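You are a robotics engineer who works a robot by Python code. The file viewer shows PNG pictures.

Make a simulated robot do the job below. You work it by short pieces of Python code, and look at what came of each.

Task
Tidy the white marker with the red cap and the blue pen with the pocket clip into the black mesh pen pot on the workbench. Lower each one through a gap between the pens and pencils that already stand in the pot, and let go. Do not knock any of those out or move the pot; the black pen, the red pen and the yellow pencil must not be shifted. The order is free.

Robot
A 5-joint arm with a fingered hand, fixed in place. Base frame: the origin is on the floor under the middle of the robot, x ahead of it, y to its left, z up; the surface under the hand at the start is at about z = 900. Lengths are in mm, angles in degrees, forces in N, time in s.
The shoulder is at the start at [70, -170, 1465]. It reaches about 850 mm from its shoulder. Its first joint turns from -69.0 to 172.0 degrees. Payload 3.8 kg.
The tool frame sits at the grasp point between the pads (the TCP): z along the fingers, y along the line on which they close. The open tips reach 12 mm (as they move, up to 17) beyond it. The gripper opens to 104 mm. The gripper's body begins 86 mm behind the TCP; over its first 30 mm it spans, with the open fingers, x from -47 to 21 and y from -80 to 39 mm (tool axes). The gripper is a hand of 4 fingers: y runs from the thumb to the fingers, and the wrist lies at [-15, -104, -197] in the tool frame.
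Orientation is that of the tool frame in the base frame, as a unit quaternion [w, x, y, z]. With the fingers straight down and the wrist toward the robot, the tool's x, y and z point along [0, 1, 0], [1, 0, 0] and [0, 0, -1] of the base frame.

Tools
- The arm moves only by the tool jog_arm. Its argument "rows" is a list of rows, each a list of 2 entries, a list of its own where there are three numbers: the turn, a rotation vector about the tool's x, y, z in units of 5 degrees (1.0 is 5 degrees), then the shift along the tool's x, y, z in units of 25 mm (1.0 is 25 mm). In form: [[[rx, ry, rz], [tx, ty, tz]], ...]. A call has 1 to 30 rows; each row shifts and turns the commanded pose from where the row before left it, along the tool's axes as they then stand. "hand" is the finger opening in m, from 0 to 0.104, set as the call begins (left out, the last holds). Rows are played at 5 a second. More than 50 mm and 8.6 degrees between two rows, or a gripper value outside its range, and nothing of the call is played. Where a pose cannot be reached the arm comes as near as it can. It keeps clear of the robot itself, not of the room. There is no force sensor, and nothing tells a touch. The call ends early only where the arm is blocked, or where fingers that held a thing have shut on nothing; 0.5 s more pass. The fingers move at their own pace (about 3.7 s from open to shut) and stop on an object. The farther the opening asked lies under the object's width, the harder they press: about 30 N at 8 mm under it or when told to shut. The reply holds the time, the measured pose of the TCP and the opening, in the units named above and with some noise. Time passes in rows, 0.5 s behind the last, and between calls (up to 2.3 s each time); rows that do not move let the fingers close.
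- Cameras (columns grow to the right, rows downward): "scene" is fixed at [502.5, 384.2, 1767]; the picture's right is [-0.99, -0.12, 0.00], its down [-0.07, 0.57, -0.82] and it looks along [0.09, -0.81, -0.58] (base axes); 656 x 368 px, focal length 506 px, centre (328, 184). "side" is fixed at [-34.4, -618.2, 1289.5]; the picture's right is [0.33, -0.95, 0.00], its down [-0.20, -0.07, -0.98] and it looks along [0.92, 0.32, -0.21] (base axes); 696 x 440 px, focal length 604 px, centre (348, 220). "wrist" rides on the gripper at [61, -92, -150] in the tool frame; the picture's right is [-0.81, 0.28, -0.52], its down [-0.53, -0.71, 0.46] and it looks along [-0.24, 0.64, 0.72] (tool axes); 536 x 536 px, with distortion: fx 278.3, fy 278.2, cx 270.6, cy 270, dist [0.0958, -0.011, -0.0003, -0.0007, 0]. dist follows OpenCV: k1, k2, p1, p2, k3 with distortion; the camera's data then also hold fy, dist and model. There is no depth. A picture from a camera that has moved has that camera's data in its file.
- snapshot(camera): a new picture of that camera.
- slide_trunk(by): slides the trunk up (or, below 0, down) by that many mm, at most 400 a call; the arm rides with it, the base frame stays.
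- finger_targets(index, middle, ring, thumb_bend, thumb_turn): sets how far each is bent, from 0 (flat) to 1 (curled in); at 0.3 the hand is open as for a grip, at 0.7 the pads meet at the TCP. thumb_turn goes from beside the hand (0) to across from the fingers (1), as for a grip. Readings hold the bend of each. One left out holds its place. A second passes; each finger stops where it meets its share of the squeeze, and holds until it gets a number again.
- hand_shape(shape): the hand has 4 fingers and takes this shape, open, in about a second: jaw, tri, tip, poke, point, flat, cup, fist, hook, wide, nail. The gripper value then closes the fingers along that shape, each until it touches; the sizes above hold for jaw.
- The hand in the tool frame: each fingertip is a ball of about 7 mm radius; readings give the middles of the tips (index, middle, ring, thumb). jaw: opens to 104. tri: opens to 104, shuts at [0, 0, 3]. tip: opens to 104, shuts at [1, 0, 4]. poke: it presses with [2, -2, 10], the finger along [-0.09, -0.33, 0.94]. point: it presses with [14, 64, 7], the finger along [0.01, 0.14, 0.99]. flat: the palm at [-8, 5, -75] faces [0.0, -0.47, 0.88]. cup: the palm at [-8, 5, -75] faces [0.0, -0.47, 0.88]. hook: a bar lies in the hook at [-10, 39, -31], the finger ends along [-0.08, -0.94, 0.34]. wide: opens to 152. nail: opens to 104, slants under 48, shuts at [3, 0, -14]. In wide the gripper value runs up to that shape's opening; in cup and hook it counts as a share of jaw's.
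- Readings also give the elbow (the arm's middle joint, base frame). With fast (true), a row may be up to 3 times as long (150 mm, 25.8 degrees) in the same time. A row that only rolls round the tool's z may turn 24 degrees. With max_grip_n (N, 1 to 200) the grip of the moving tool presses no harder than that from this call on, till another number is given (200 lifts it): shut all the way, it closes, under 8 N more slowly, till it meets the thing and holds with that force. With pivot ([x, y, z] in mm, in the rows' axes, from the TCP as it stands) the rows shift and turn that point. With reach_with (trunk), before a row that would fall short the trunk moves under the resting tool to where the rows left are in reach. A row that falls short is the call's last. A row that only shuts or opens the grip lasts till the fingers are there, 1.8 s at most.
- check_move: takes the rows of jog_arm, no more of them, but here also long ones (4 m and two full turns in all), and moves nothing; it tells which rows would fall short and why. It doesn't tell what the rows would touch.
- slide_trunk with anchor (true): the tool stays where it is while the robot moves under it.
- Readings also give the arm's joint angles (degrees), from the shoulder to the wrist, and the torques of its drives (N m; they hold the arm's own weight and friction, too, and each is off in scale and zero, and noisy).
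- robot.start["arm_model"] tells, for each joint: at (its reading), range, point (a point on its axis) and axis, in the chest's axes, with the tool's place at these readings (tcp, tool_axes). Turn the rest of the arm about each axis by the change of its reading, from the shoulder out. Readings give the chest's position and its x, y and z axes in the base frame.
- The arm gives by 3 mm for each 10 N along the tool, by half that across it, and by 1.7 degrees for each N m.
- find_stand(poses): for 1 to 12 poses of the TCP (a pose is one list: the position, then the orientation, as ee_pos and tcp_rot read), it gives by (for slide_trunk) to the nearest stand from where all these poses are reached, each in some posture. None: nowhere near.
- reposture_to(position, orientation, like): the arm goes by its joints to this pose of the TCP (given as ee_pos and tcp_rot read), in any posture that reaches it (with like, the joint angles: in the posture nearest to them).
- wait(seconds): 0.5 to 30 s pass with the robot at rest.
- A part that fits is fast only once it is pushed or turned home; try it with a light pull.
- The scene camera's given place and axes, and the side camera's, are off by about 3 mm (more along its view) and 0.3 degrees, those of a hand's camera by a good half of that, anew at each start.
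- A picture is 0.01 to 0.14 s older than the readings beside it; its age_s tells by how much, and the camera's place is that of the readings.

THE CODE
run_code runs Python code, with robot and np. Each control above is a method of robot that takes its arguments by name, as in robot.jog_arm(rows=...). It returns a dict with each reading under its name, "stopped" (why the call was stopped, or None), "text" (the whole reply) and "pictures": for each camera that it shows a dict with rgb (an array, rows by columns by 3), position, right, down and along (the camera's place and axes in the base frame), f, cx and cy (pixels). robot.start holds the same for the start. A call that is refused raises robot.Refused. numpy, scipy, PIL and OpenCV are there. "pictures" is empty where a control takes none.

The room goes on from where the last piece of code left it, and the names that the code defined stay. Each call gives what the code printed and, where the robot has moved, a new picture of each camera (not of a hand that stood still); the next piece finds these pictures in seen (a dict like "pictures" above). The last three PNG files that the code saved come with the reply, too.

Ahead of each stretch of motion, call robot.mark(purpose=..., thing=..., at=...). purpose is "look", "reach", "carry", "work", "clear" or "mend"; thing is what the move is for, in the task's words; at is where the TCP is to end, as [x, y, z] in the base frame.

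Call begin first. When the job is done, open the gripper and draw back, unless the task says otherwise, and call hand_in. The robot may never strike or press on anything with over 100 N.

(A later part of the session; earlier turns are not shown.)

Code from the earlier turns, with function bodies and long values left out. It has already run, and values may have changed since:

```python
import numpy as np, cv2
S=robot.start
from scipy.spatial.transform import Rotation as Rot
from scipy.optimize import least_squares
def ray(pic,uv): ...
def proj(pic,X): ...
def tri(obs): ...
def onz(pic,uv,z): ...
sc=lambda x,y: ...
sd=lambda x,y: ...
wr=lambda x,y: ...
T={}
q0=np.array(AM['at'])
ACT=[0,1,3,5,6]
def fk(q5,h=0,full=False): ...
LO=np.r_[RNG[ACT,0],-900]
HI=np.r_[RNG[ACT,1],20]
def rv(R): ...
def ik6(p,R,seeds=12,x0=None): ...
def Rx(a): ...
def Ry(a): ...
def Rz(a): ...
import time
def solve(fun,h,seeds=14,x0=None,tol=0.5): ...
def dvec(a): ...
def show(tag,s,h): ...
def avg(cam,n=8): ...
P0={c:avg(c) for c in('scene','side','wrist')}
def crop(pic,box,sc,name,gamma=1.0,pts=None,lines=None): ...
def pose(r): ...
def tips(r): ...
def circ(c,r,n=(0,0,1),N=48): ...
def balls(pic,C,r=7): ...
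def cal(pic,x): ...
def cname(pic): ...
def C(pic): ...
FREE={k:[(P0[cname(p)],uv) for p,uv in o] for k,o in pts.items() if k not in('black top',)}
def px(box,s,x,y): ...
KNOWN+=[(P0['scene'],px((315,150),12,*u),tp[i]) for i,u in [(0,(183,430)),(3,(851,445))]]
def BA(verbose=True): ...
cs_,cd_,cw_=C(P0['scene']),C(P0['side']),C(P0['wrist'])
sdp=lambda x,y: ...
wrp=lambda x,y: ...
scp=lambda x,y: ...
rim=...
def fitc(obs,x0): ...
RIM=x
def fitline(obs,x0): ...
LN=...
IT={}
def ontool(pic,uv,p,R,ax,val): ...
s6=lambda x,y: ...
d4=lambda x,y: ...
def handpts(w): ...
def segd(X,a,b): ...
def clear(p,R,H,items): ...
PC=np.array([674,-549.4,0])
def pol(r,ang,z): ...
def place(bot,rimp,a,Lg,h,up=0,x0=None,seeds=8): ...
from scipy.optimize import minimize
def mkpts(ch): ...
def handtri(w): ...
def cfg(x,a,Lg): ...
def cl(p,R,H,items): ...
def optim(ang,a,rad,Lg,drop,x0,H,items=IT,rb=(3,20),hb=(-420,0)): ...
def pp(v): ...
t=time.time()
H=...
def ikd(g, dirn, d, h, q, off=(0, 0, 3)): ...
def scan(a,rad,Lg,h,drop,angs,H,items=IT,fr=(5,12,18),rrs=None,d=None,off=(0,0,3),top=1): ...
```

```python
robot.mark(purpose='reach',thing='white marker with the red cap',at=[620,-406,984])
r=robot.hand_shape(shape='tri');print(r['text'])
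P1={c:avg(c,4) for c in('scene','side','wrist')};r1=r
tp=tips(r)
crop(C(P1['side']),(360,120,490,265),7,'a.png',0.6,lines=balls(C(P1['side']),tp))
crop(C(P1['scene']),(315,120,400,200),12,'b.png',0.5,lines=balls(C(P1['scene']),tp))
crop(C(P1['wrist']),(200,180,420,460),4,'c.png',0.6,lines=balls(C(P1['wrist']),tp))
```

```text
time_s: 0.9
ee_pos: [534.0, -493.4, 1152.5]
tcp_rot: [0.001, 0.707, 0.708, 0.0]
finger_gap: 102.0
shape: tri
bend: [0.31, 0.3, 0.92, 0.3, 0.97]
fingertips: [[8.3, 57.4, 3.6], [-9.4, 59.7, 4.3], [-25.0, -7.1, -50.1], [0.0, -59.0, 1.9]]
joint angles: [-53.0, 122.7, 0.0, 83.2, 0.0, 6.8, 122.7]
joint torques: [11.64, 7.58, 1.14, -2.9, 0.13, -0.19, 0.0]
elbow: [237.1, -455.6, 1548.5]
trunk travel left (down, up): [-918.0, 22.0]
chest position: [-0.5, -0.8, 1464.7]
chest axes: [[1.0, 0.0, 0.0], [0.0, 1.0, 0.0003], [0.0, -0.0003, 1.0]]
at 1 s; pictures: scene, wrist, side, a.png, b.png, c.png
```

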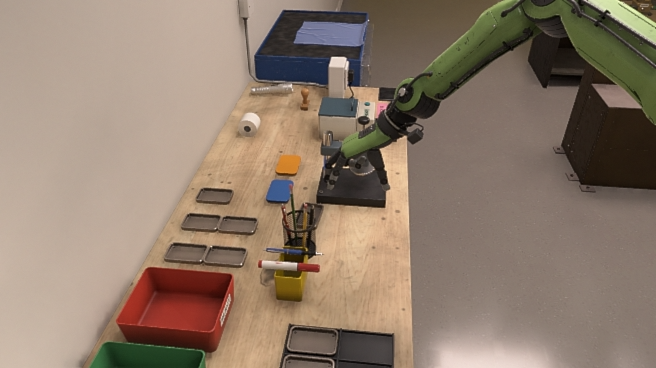

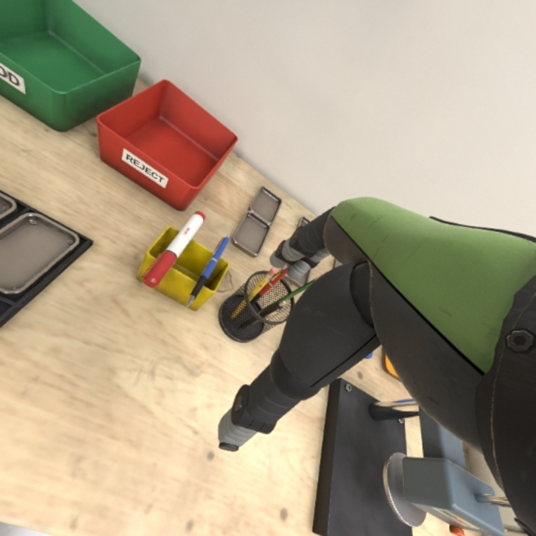

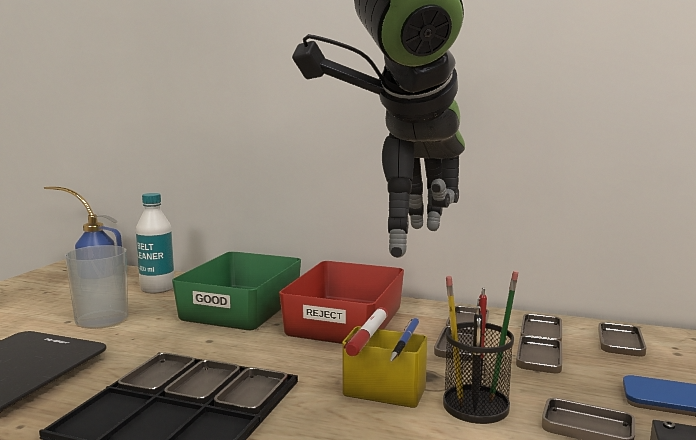

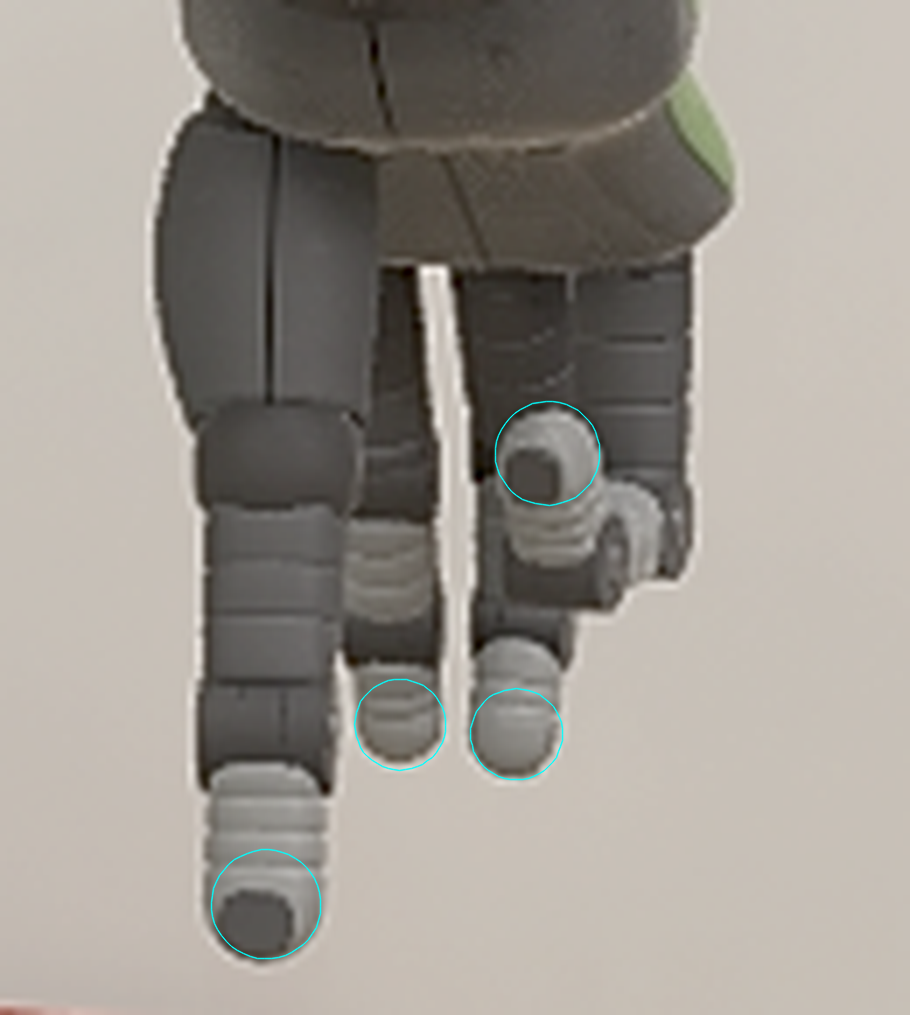

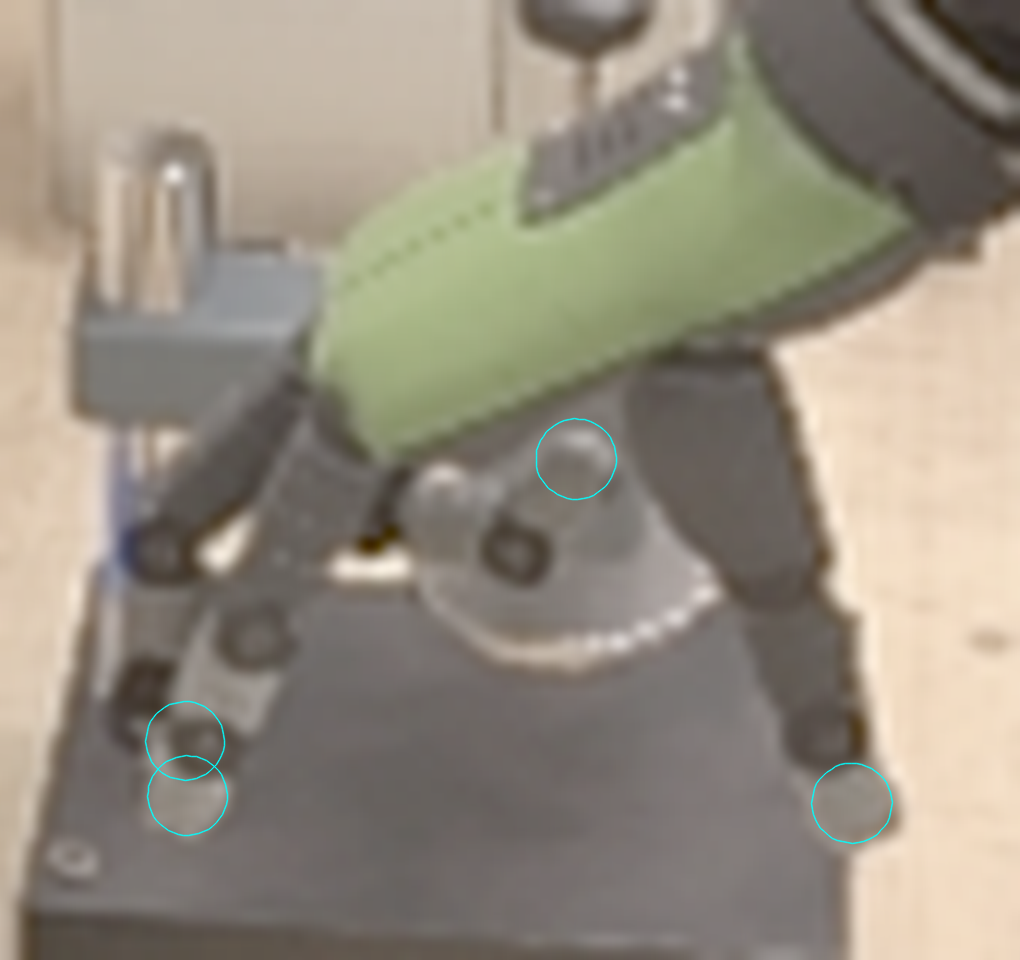

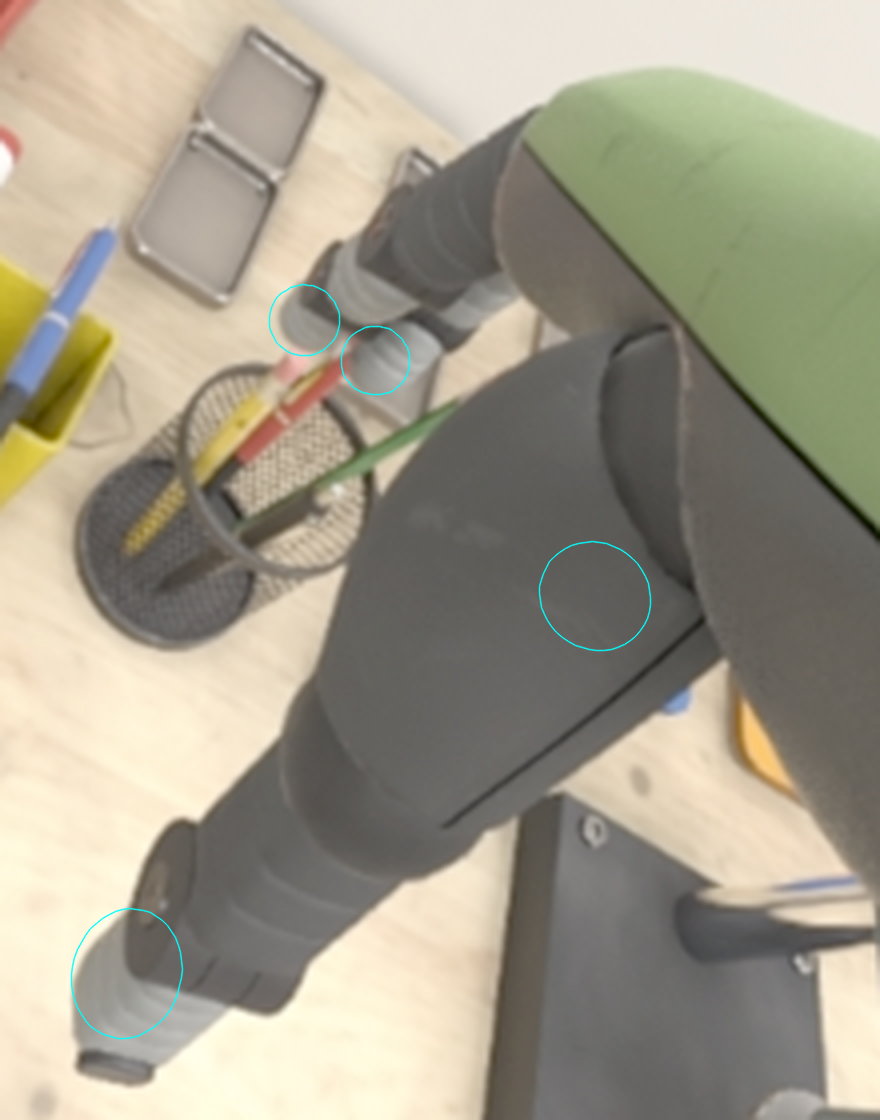

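```python
def quat(R): x,y,z,w=Rot.from_matrix(R).as_quat();return [float(w),float(x),float(y),float(z)]
def q7(q): return [float(q[0]),float(q[1]),0,float(q[2]),0,float(q[3]),float(q[4])]
def st(r): return np.array(r['joint angles'])[ACT],r['chest position'][2]-1464.7
LOG=[S,r1]
def rep(r):
    LOG.append(r);q,h=st(r);p,R=pose(r);pm,Rm=fk(q,h)
    print(r['text']);print('stopped',r['stopped'],'| meas-model',(p-pm).round(1),np.degrees(rv(R@Rm.T)).round(2))
AM_=48;HT=-150
GM=np.array([621.5,-406,984.3])
qg,ok=ikd(GM,np.array([1,0,0]),dvec(AM_),HT,np.array([24,28,89,-78,104.]))
qp,ok2=ikd(GM+[-45,-8,70],np.array([1,0,0]),dvec(AM_),HT,qg)
p,R=fk(qp,0);print(ok,ok2,qg,qp,p)
robot.mark(purpose='reach',thing='white marker with the red cap',at=GM.tolist())
r=robot.reposture_to(position=p.tolist(),orientation=quat(R),like=q7(qp));rep(r)
if r['stopped'] is None and np.abs(st(r)[0]-qp).max()<8:
    r=robot.slide_trunk(by=HT-st(r)[1]);rep(r)
```

```text
True True [ 18.28651705  28.91912788  95.38936835 -74.61597466 112.89420804] [ 14.80067955  36.26675126 111.75258548 -86.87745112 112.93889621] [ 574.27056552 -414.22919422 1206.29426476]
time_s: 5.0
ee_pos: [573.8, -414.4, 1206.0]
tcp_rot: [-0.052, 0.912, -0.024, 0.406]
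finger_gap: 102.0
shape: tri
bend: [0.31, 0.3, 0.95, 0.3, 0.97]
fingertips: [[8.3, 57.4, 3.6], [-9.4, 59.7, 4.3], [-25.1, -7.2, -54.5], [0.1, -60.3, 1.5]]
joint angles: [14.8, 36.2, 0.0, 111.9, 0.0, -87.1, 112.9]
joint torques: [9.21, 6.85, 1.16, 4.52, 0.1, 0.68, -0.1]
elbow: [167.5, -369.9, 1205.3]
trunk travel left (down, up): [-918.0, 22.0]
chest position: [-0.5, -0.6, 1464.2]
chest axes: [[1.0, 0.0, 0.0], [0.0, 1.0, 0.0002], [0.0, -0.0002, 1.0]]
stopped None | meas-model [ 0.  -0.9  0.2] [-0.04 -0.07 -0.09]
time_s: 7.3
ee_pos: [574.2, -413.8, 1057.8]
tcp_rot: [-0.053, 0.912, -0.023, 0.406]
finger_gap: 102.0
shape: tri
bend: [0.31, 0.3, 0.95, 0.3, 0.97]
fingertips: [[8.3, 57.4, 3.6], [-9.4, 59.7, 4.3], [-25.1, -7.2, -54.5], [0.1, -60.3, 1.5]]
joint angles: [14.9, 36.2, 0.0, 111.8, 0.0, -87.0, 112.8]
joint torques: [9.53, 8.28, 1.31, 4.07, 0.09, 0.76, 0.0]
elbow: [170.4, -368.9, 1059.1]
trunk travel left (down, up): [-768.0, 172.0]
chest position: [-0.1, 0.6, 1315.8]
chest axes: [[1.0, 0.0, 0.0002], [0.0, 1.0, 0.0], [-0.0002, 0.0, 1.0]]
stopped None | meas-model [-0.2 -0.1 -0.1] [ 0.07 -0.03  0.01]
at 7 s; pictures: scene, wrist, side
```

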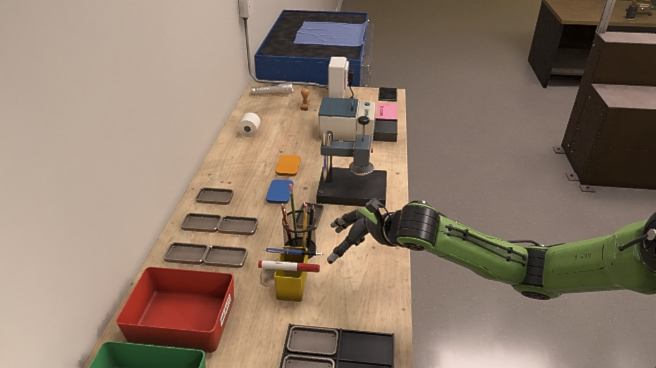

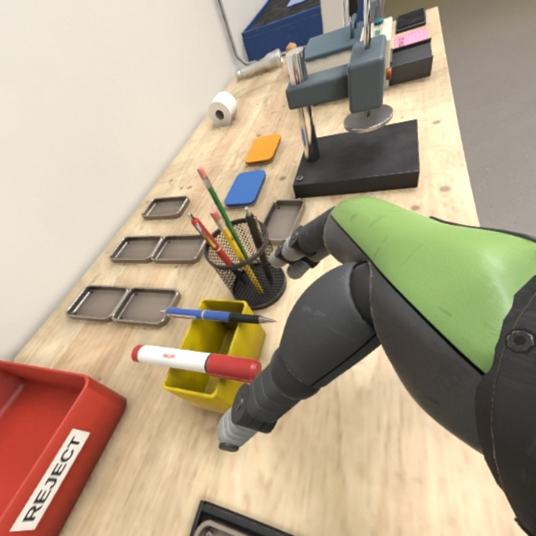

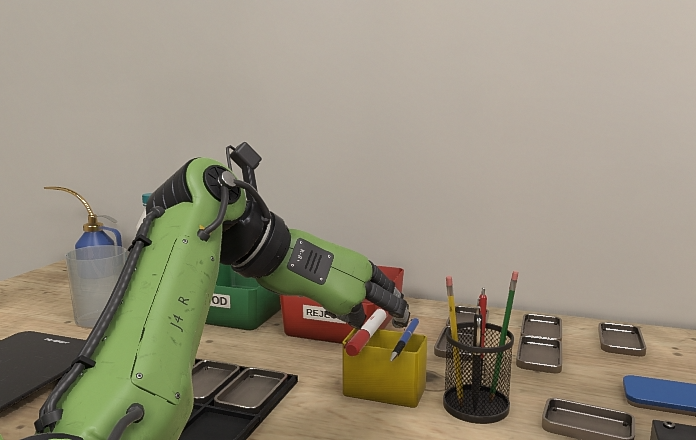

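```python
P2={c:avg(c,5) for c in('scene','side','wrist')};r2=r
w=C(P2['wrist'])
crop(w,(125,285,295,420),7,'a.png',0.7,pts=[T[k] for k in FREE])
L=[circ(RIM[:3],RIM[3]),circ([RIM[0],RIM[1],901],RIM[3]+1.5)]+[[a,b] for a,b,_ in IT.values()]
crop(w,(180,160,320,315),7,'b.png',0.6,lines=L+balls(w,tips(r)))
crop(C(P2['scene']),(250,190,390,280),8,'c.png',0.6,lines=balls(C(P2['scene']),tips(r)))
```

```text
at 7 s; pictures: a.png, b.png, c.png
```

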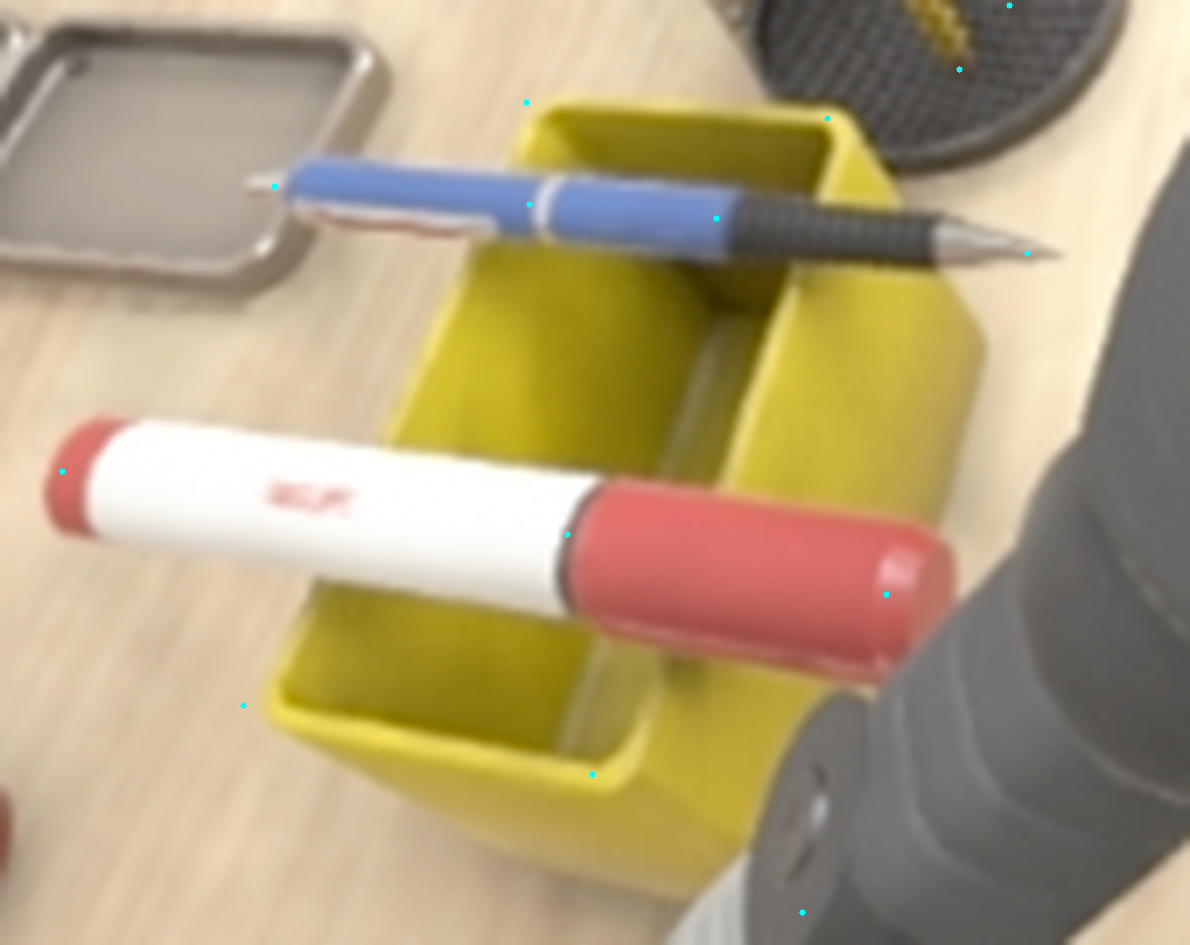

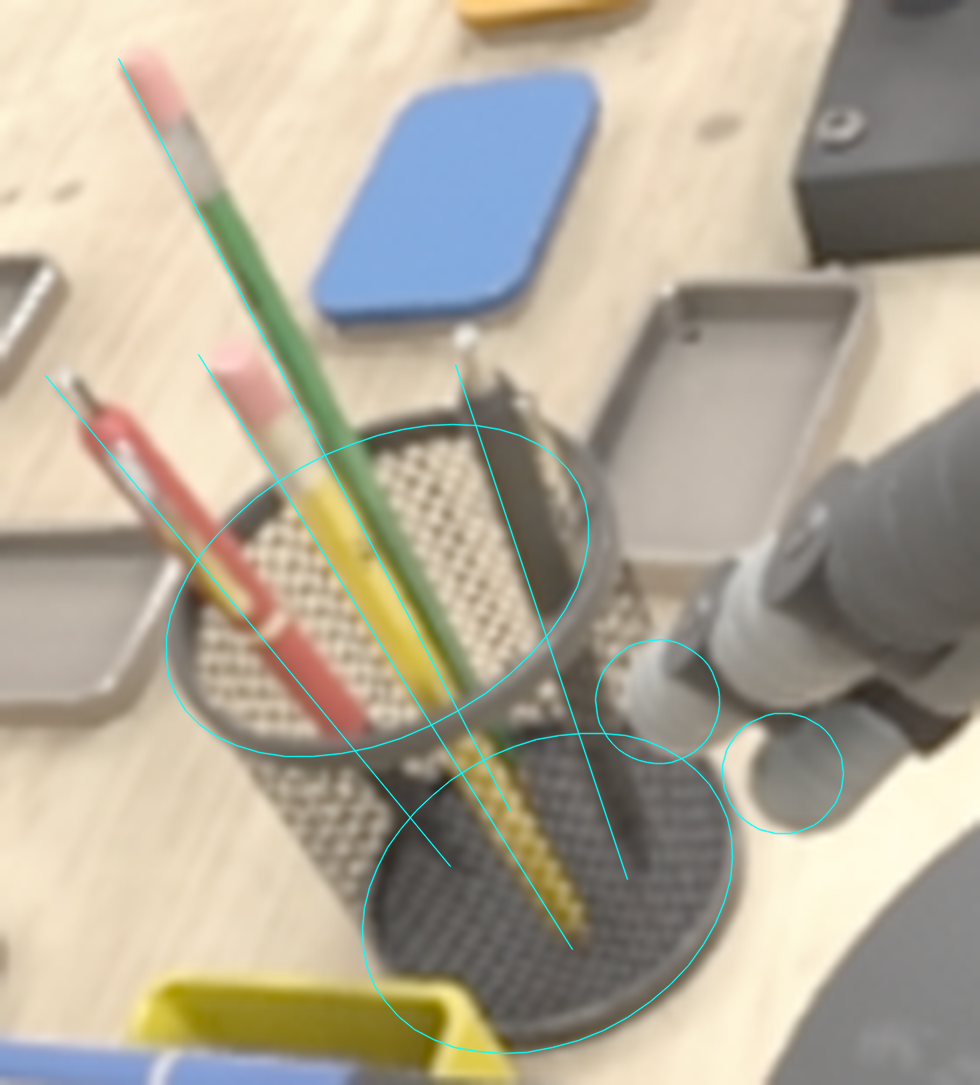

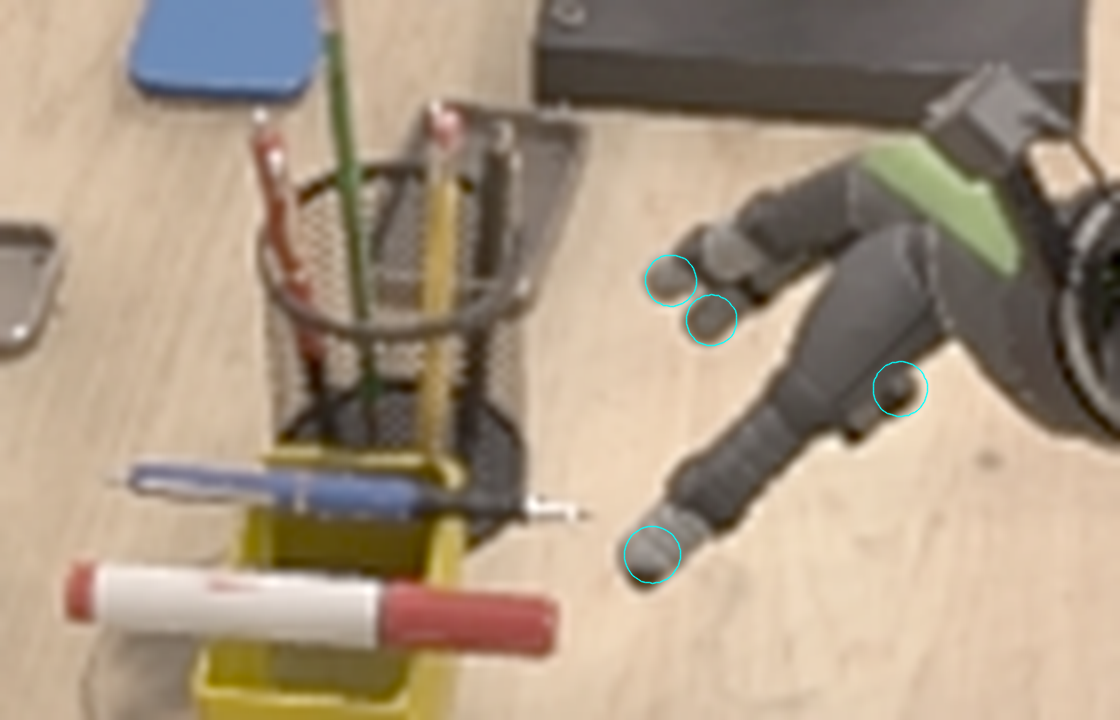

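```python
wa=lambda x,y:(P2['wrist'],px((125,285),7,x,y));wb=lambda x,y:(P2['wrist'],px((180,160),7,x,y))
for k,o in {'marker cap end':wa(922,598),'marker tail':wa(82,476),'pen tip':wa(1062,255),'pen tail(blue end)':wa(296,184),'bin c1':wa(618,782),'bin c2':wa(268,712),'bin c3':wa(545,102),'bin c4':wa(845,112),
 'yellow top':wb(228,352),'green top':wb(138,56),'red top':wb(64,375),'yellow tip':wb(587,948),'black tip':wb(645,878)}.items(): FREE[k].append(o)
FREE['black top']=[wb(466,335),(P0['scene'],px((240,170),7,511,250)),(P0['wrist'],px((210,255),10,745,472))]
for k in('marker cap edge','pen ring','pen grip start'): FREE.pop(k)
tp=tips(r2)
KNOWN+=[(*wb(683,697),tp[0]),(*wb(806,772),tp[1])]
KNOWN+=[(P2['scene'],px((250,190),8,*u),tp[i]) for i,u in [(0,(669,280)),(1,(709,321)),(3,(650,559))]]
BA()
w=C(P2['wrist'])
def cyl(pic,a,b,r):
    a=np.array(a,float);b=np.array(b,float);n=np.cross(b-a,a-pic['position']);n/=np.linalg.norm(n)
    return [[a+r*n,b+r*n],[a-r*n,b-r*n],circ(a,r,b-a),circ(b,r,b-a)]
crop(w,(125,285,295,420),7,'a.png',0.7,pts=[T[k] for k in FREE],lines=cyl(w,T['marker cap end'],T['marker tail'],9.5)+cyl(w,T['pen tip'],T['pen tail(blue end)'],5))
print('cone end',onz(w,wa(940,240)[1],T['pen tip'][2]),'grip end',onz(w,wa(738,222)[1],T['pen tip'][2]),'button',onz(w,wa(246,183)[1],T['pen tail(blue end)'][2]))
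```

```text
scene [ 0.86 -1.59  3.38  0.19  0.4  -0.11]
side [ 3.71 -1.81 -3.33 -0.08 -0.06  0.14]
wrist [-0.89  0.21  0.75 -0.09  0.12  0.05]
marker cap end [ 605.1 -405.3  985.3] [[-0.1, -0.0], [0.2, -0.1], [-0.6, 0.6], [-0.5, -0.2]]
marker tail [ 738.8 -404.8  984.6] [[0.3, -0.2], [-0.1, 0.7], [0.0, -0.8], [-0.0, -0.2]]
pen tip [ 601.  -455.3  979.7] [[0.4, 0.2], [0.1, -0.1], [-0.3, 0.5], [-0.6, -0.2]]
pen tail(blue end) [ 733.1 -455.3  980.5] [[0.3, -0.1], [-0.2, 0.2], [0.5, 0.0], [-0.1, 0.2]]
yellow top [ 648.5 -511.6 1074.2] [[0.5, 0.7], [-0.3, 0.1], [1.2, -0.4], [0.1, 0.2]]
green top [ 695.7 -585.  1073.8] [[0.1, 0.1], [0.1, -0.2], [0.0, 0.1]]
red top [ 709.4 -546.1 1044.3] [[0.1, 0.0], [0.0, 0.0], [-0.1, 0.0]]
yellow tip [ 660.1 -531.4  903.6] [[-0.3, 0.2], [0.4, -0.3], [0.2, -0.1]]
black tip [ 652.9 -548.9  903.2] [[0.2, -0.2], [-0.3, 0.4], [-0.2, 0.1]]
bin c1 [ 642.8 -380.9  974.8] [[-0.1, 0.2], [-0.0, -0.0], [-0.2, -0.0], [0.0, -0.2]]
bin c2 [ 698.2 -381.   974.5] [[0.5, 0.3], [-0.6, 0.4], [0.6, -0.3], [-0.1, -0.2]]
bin c3 [ 698.1 -476.7  975.1] [[-0.2, -0.4], [-0.2, 0.2], [0.1, -0.1], [0.1, 0.0]]
bin c4 [ 642.8 -477.7  975.2] [[-0.3, 0.0], [0.0, -0.4], [0.5, 0.1], [0.4, 0.6]]
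bin b1 [ 642.7 -381.4  902.4] [[-0.2, 0.5], [0.1, -0.4], [-0.1, 0.5]]
black top [ 637.8 -548.3 1045.1] [[0.1, 0.2], [0.0, -0.3], [0.1, -0.1]]
[('side', [0.4, 0.1]), ('side', [0.2, -0.3]), ('side', [0.7, -0.4]), ('side', [-0.1, 0.2]), ('scene', [-0.2, -0.5]), ('scene', [-0.3, -0.1]), ('wrist', [-0.7, -0.4]), ('wrist', [-0.4, -0.8]), ('scene', [-0.4, -0.0]), ('scene', [-0.3, -0.2]), ('scene', [-0.5, -0.6])]
cone end [ 619.125353   -455.80323079  979.6998447 ] grip end [ 652.06921119 -455.81201783  979.6998447 ] button [ 742.90465024 -455.04299098  980.5351541 ]
at 7 s; pictures: a.png
```

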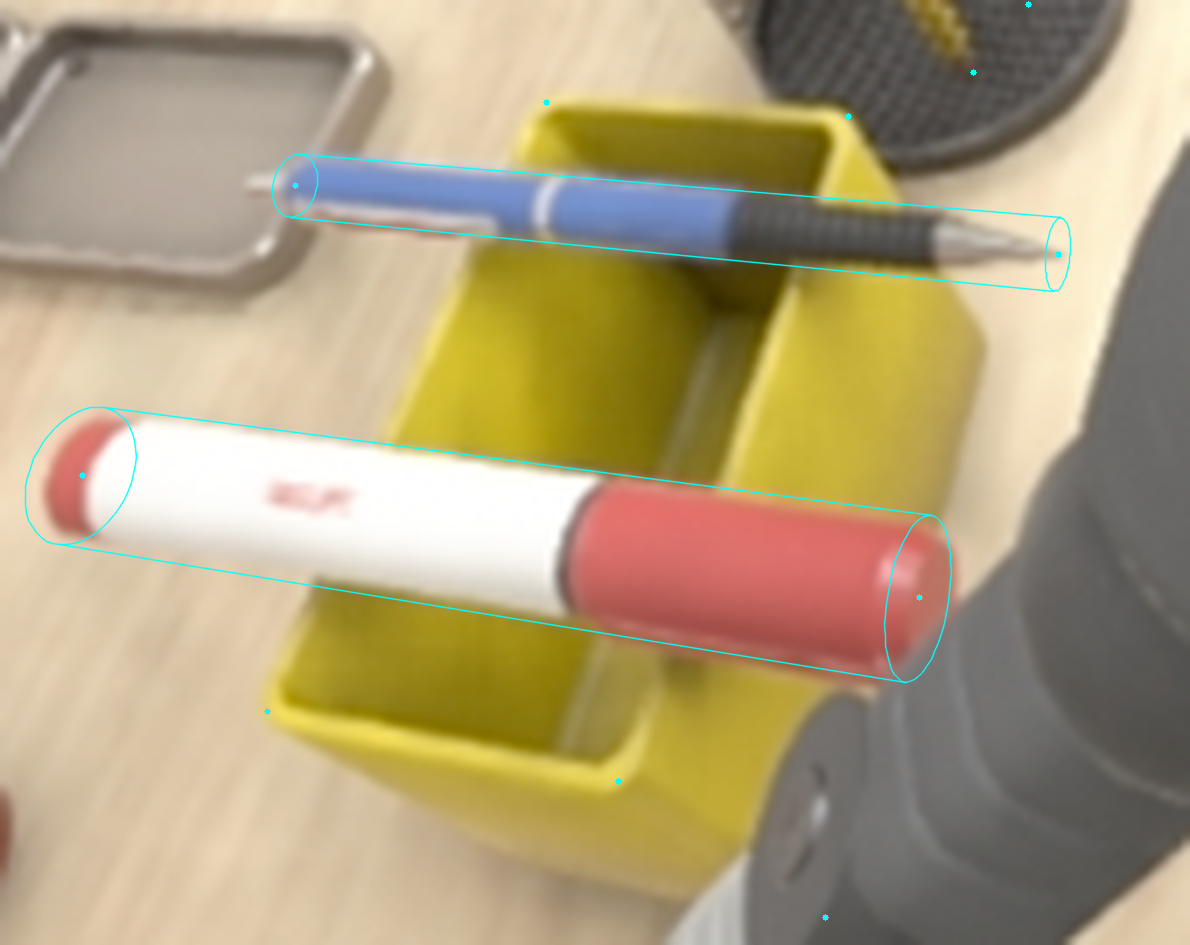

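```python
def torows(p,R,poses):
    rows=[]
    for p2,R2 in poses:
        rows.append([(np.degrees(rv(R.T@R2))/5).round(5).tolist(),(R.T@(p2-p)/25).round(5).tolist()]);p,R=p2,R2
    return rows
def ease(n): 
    s=np.arange(1,n+1)/n;return s*s*(3-2*s)
def run(poses,check=True,**kw):
    p,R=pose(LOG[-1]);rows=torows(p,R,poses)
    print('max step mm',max(np.linalg.norm(x[1]) for x in rows)*25,'deg',max(np.linalg.norm(x[0]) for x in rows)*5)
    r=robot.jog_arm(rows=rows,**kw);rep(r);p,R=pose(r)
    print('err',(p-poses[-1][0]).round(1),np.degrees(rv(R@poses[-1][1].T)).round(2));return r
EX=np.array([1.,0,0])
GP=np.array([629,-455.4,979.9]);AP=38
q,h=st(LOG[-1]);p,R=pose(LOG[-1]);g0=p+R@[0,0,3];g1=GP+[-10,0,24];poses=[]
for s in ease(13):
    q,ok=ikd(g0+(g1-g0)*s,EX,dvec(AM_+(AP-AM_)*s),h,q);assert ok;poses.append(fk(q,h))
OBS=dict(IT);OBS['marker']=(T['marker cap end'],T['marker tail'],9.7);OBS['pen']=(T['pen tip'],T['pen tail(blue end)'],5);OBS['pot']=(np.array([672,-548.5,900]),np.array([672,-548.5,997]),42)
for i,(pp_,RR) in enumerate(poses): print(i,cl(pp_,RR,handtri(max(26,102-5.5*i)),OBS).round())
print(q,robot.check_move(rows=torows(p,R,poses))['text'])
```

```text
0 [ 71. 147. 137.  85.  76.  57.  81.]
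1 [ 70. 146. 136.  84.  72.  54.  79.]
2 [ 68. 143. 133.  81.  65.  50.  76.]
3 [ 64. 139. 128.  78.  57.  46.  71.]
4 [ 60. 134. 123.  73.  48.  40.  65.]
5 [ 56. 129. 118.  68.  39.  35.  58.]
6 [ 52. 123. 112.  64.  30.  30.  52.]
7 [ 47. 118. 107.  59.  22.  26.  46.]
8 [ 43. 113. 102.  56.  17.  24.  41.]
9 [ 40. 109.  98.  53.  14.  22.  36.]
10 [ 38. 106.  95.  52.  13.  20.  34.]
11 [ 36. 105.  93.  52.  14.  18.  33.]
12 [ 37. 106.  94.  53.  16.  16.  34.]
[ 24.52259343  32.50243435  90.03878364 -80.78853904 100.34488036] every row is in reach
fingertips at the last pose, as now bent (base frame): [[626.0, -514.0, 1002.0], [612.0, -514.0, 990.0], [564.0, -452.0, 1034.0], [618.0, -397.0, 1010.0]]
at 7 s; pictures: scene, wrist, side
```

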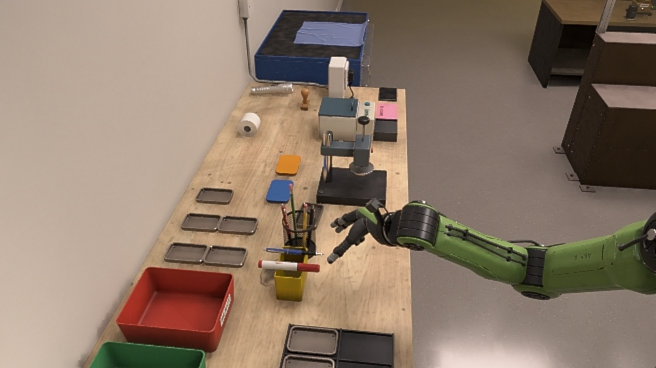

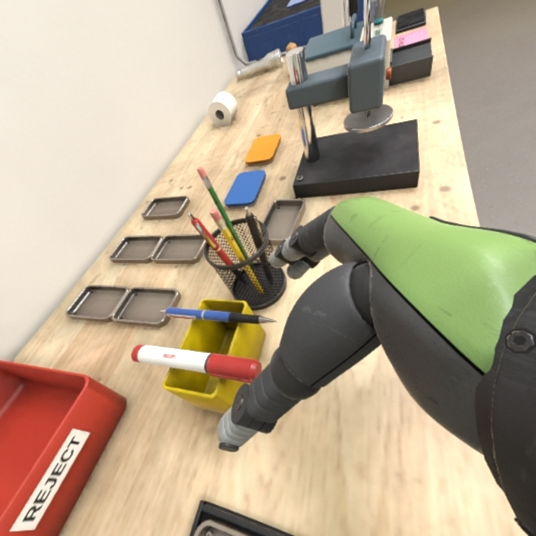

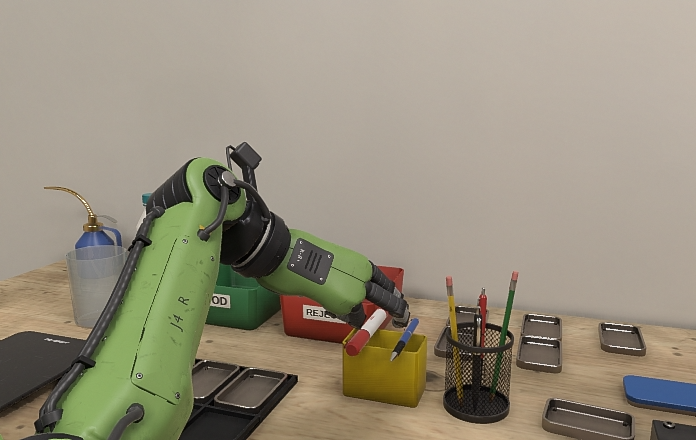

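```python
robot.mark(purpose='reach',thing='blue pen with the pocket clip',at=GP.tolist())
r=run(poses,hand=0.022)
P3={c:avg(c,5) for c in('scene','side','wrist')};r3=r
w=C(P3['wrist']);tp=tips(r)
crop(w,(90,230,400,460),4,'a.png',0.6,lines=balls(w,tp)+cyl(w,T['pen tip'],T['pen tail(blue end)'],4.7))
crop(C(P3['side']),(290,240,440,370),7,'b.png',0.5,lines=balls(C(P3['side']),tp))
crop(C(P3['scene']),(270,190,380,280),10,'c.png',0.5,lines=balls(C(P3['scene']),tp))
```

```text
max step mm 9.107051062912735 deg 1.1525108123137067
time_s: 10.2
ee_pos: [616.1, -456.4, 1004.5]
tcp_rot: [-0.051, 0.944, -0.019, 0.325]
finger_gap: 21.5
shape: tri
bend: [0.61, 0.61, 0.95, 0.62, 1.0]
fingertips: [[9.3, 16.7, 4.0], [-8.9, 18.7, 3.3], [-25.1, -7.2, -54.5], [-0.1, -19.1, 4.1]]
joint angles: [24.3, 32.5, 0.0, 90.2, 0.0, -80.7, 100.6]
joint torques: [12.4, 7.11, 1.03, 5.19, 0.06, 0.65, -0.03]
elbow: [217.3, -352.7, 1067.3]
joints allow a turn about the tool's z of: [10.0, -20.0]
trunk travel left (down, up): [-768.0, 172.0]
chest position: [0.3, 0.3, 1315.7]
chest axes: [[1.0, 0.0, -0.0001], [0.0, 1.0, 0.0002], [0.0001, -0.0002, 1.0]]
stopped None | meas-model [-0.5 -1.3 -0.9] [-0.01  0.14 -0.1 ]
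err [-1.1 -0.7 -1.8] [ 0.06  0.01 -0.16]
at 10 s; pictures: scene, wrist, side, a.png, b.png, c.png
```

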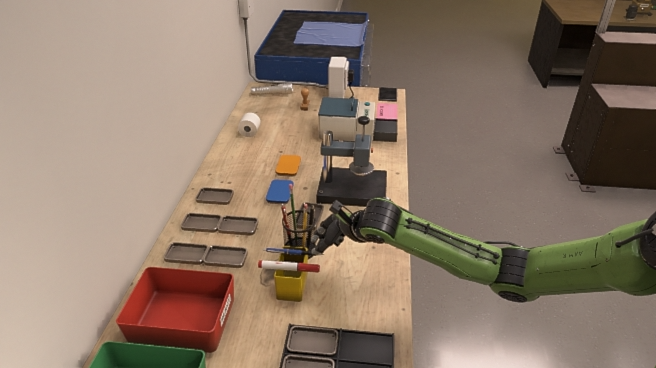

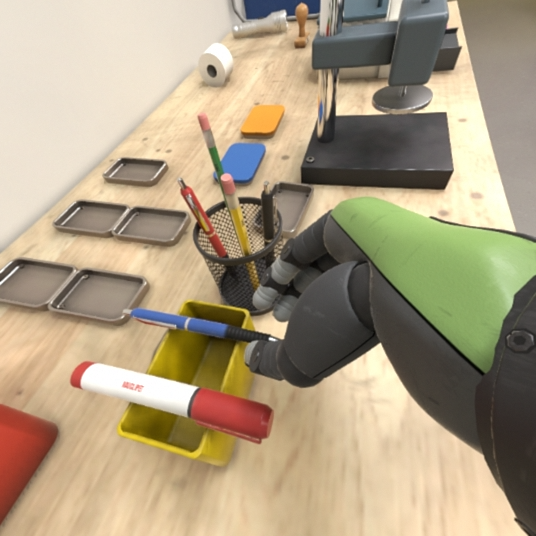

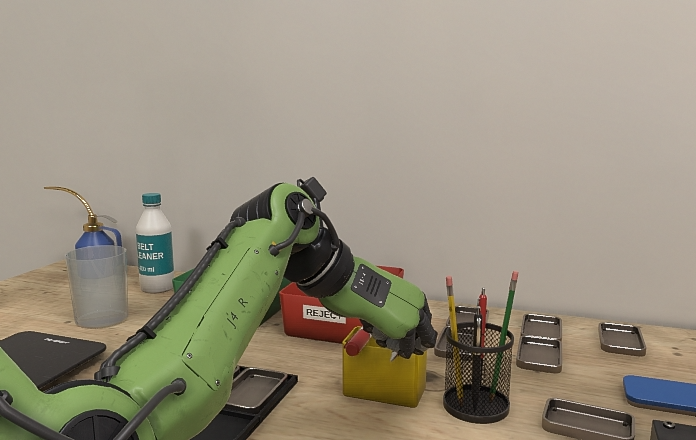

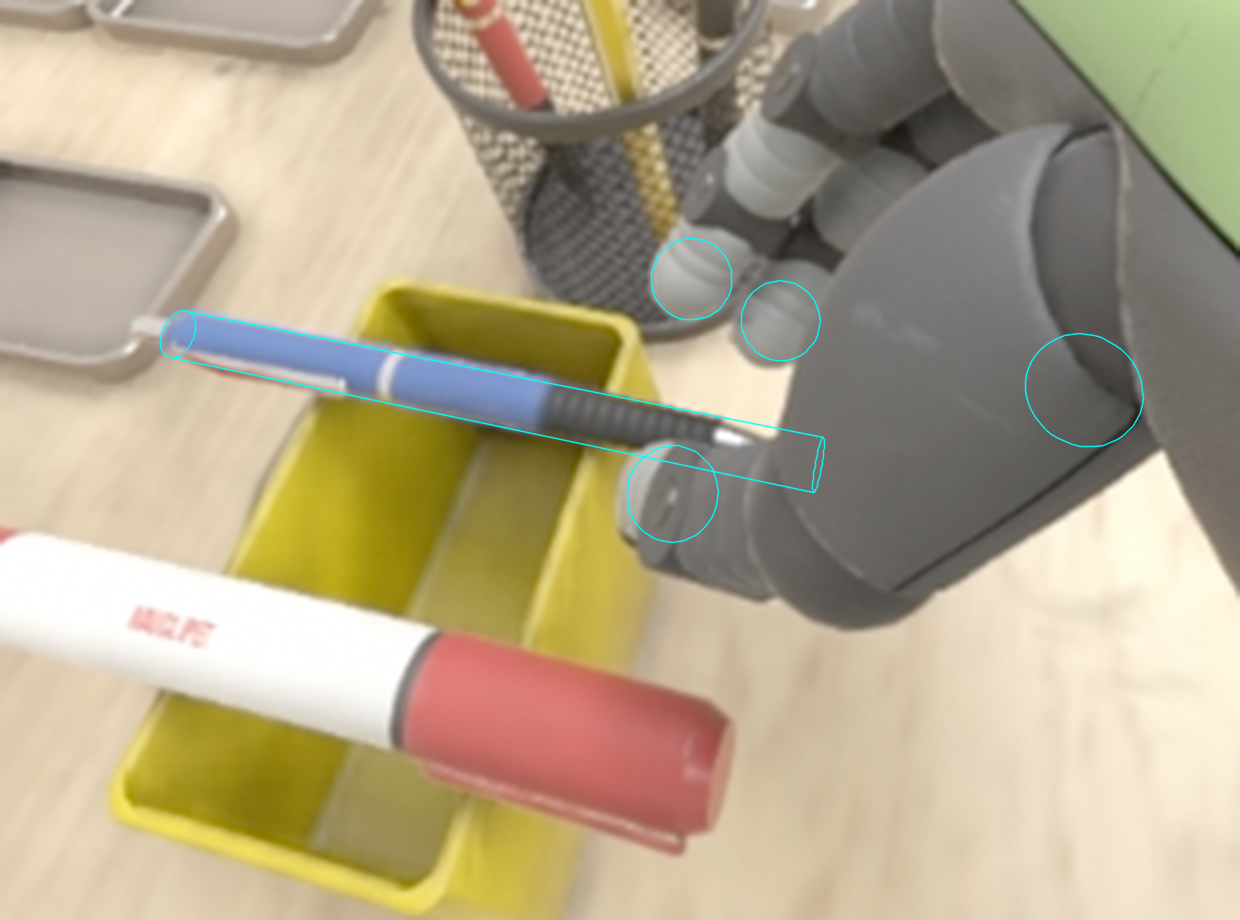

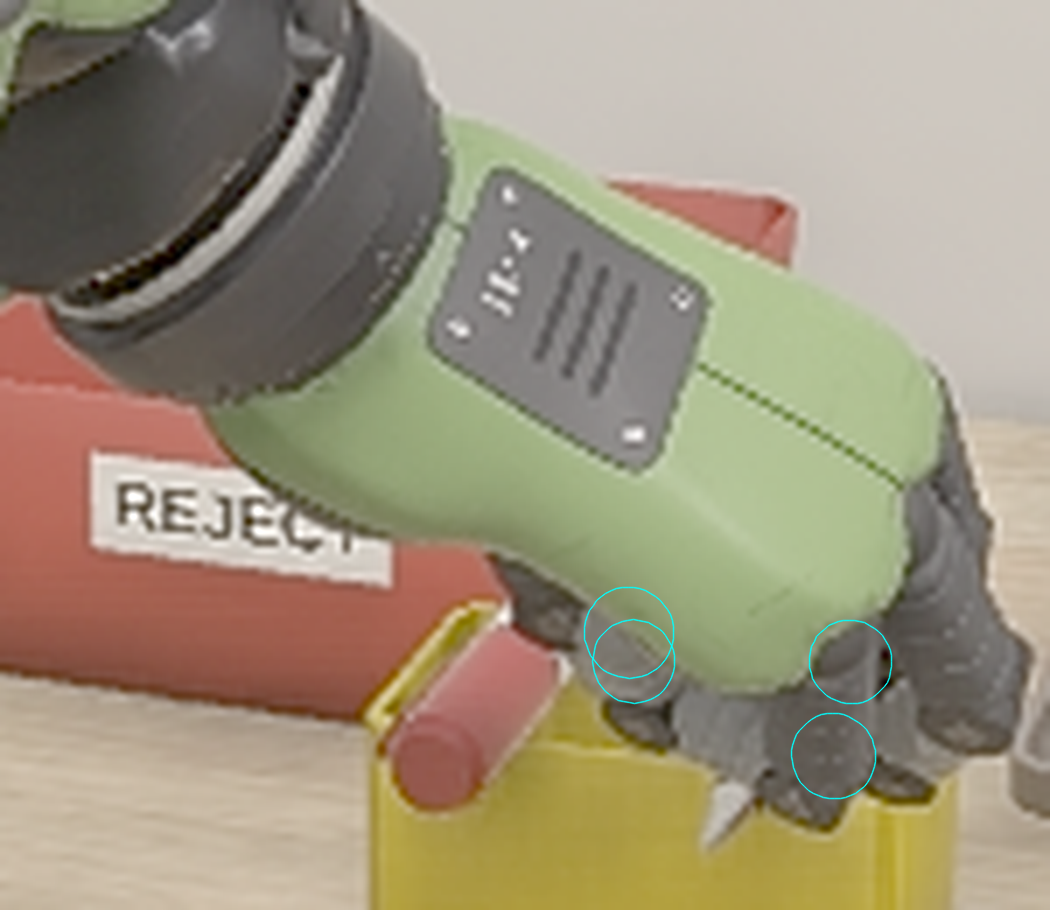

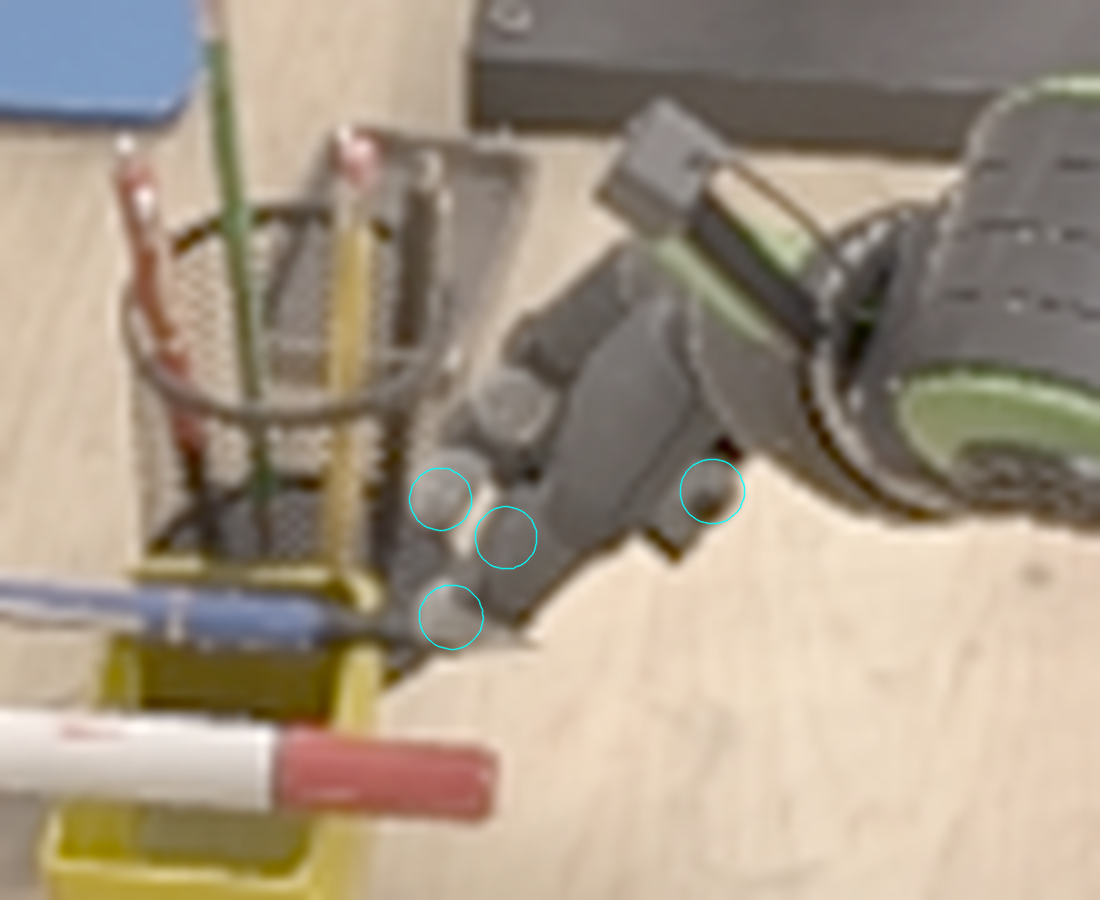

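```python
p,R=pose(r3);w3=C(P3['wrist']);d3=C(P3['side'])
W=lambda x,y:(w3,px((90,230),4,x,y));D=lambda x,y:(d3,px((290,240),7,x,y))
for k,o,xx in[('iDIP',W(708,182),17),('iPIP',W(790,78),18),('tIP',W(670,500),9),('tMCP',W(845,520),1),('mPIP',D(960,735),-18),('mDIP',D(890,782),-17),('rPIP',D(800,800),-37),('rDIP',D(640,725),-34)]:
    print(k,ontool(*o,p,R,0,xx).round(0))
cs_,cd_,cw_=C(P0['scene']),C(P0['side']),C(P0['wrist']);w2=C(P2['wrist'])
recal=lambda obs:[(C(P0[cname(p)]),uv) for p,uv in obs]
W2=lambda x,y:(w2,px((180,160),7,x,y))
x,e=fitc(recal(rim)+[W2(185,640),W2(235,730),W2(330,755),W2(480,710),W2(603,540),W2(560,440),W2(430,422),W2(270,492)],RIM);RIM=x;print(x.round(1),e.round(1))
EXT={'yellow':[W2(230,355),W2(410,660),W2(570,915)],'green':[W2(140,60),W2(455,680)],'red':[W2(65,377),W2(345,725),W2(400,800)],'black':[W2(466,337),W2(555,590),W2(640,865)]}
for k,zt,rr in(('yellow',1072,3.8),('green',1072,3.8),('red',1041,5),('black',1041,5.5)):
    x,e=fitline(recal(LN[k])+EXT[k],[675,-545,675,-545]);a=np.array([x[0],x[1],903]);b=np.array([x[2],x[3],1003]);t=a+(b-a)*(zt-903)/100
    IT[k]=(a+(b-a)*.08,t,rr);print(k,'bot',(a[:2]-RIM[:2]).round(1),'rim',(b[:2]-RIM[:2]).round(1),np.linalg.norm(b[:2]-RIM[:2]).round(1),'top',t.round(1),e.round(1))
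PC=np.array([RIM[0],RIM[1],0])
L=[circ(RIM[:3],RIM[3]),circ([RIM[0],RIM[1],901],RIM[3]+1.5)]+[[a,b] for a,b,_ in IT.values()]
crop(w3,(165,105,315,320),5,'a.png',0.6,lines=L)
H=handtri(21.5);X=p+H[:,:3]@R.T
crop(w3,(200,180,420,420),4,'b.png',0.6,lines=[circ(c,rr,c-w3['position']) for c,rr in zip(X[:70:2],H[:70:2,3])])
crop(d3,(290,240,440,370),7,'c.png',0.5,lines=[circ(c,rr,c-d3['position']) for c,rr in zip(X[:125:2],H[:125:2,3])])
```

```text
iDIP [17. 26. -9.]
iPIP [ 18.  35. -32.]
tIP [  9. -31. -18.]
tMCP [  1. -37. -48.]
mPIP [-18.  44. -33.]
mDIP [-17.  31.  -9.]
rPIP [-37.  23. -36.]
rDIP [-34.  -4. -42.]
[ 671.9 -548.2  994.4   39.4] [-0.1  1.4 -0.2 -0.1 -0.4  1.7 -1.6  0.5 -0.1 -0.4 -1.2 -1.3 -1.6  0.2  1.1  0.4 -0.6  0.1  1.4  0.1 -0.2 -0.7  0.   0.2 -1.2  0.4  0.7  1.3]
yellow bot [-12.2  17.4] rim [-18.2  28.5] 33.8 top [ 649.6 -512.1 1072. ] [ 0.1 -0.   0.2  0.1 -0.  -0.1  0.2  0.3  0.  -0.6  0.3 -0.3]
green bot [ 12.6 -16.8] rim [ 19.2 -28.4] 34.3 top [ 695.7 -584.7 1072. ] [ 0.1 -0.4  0.2  0.7 -0.8 -0.1 -0.  -0.2 -0.1  0.6]
red bot [21.4  0.3] rim [33.   1.1] 33.0 top [ 709.4 -546.8 1041. ] [ 0.6  0.1 -1.2  0.3 -0.9  0.2 -0.1 -0.4  0.3  0.2  1. ]
black bot [-19.4  -0.4] rim [-29.5  -0.8] 29.5 top [ 638.7 -549.2 1041. ] [ 0.3 -0.2  0.1  0.2 -0.2  0.1  0.   0.4 -0.1  0.2 -0.8  0.1]
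at 10 s; pictures: a.png, b.png, c.png
```

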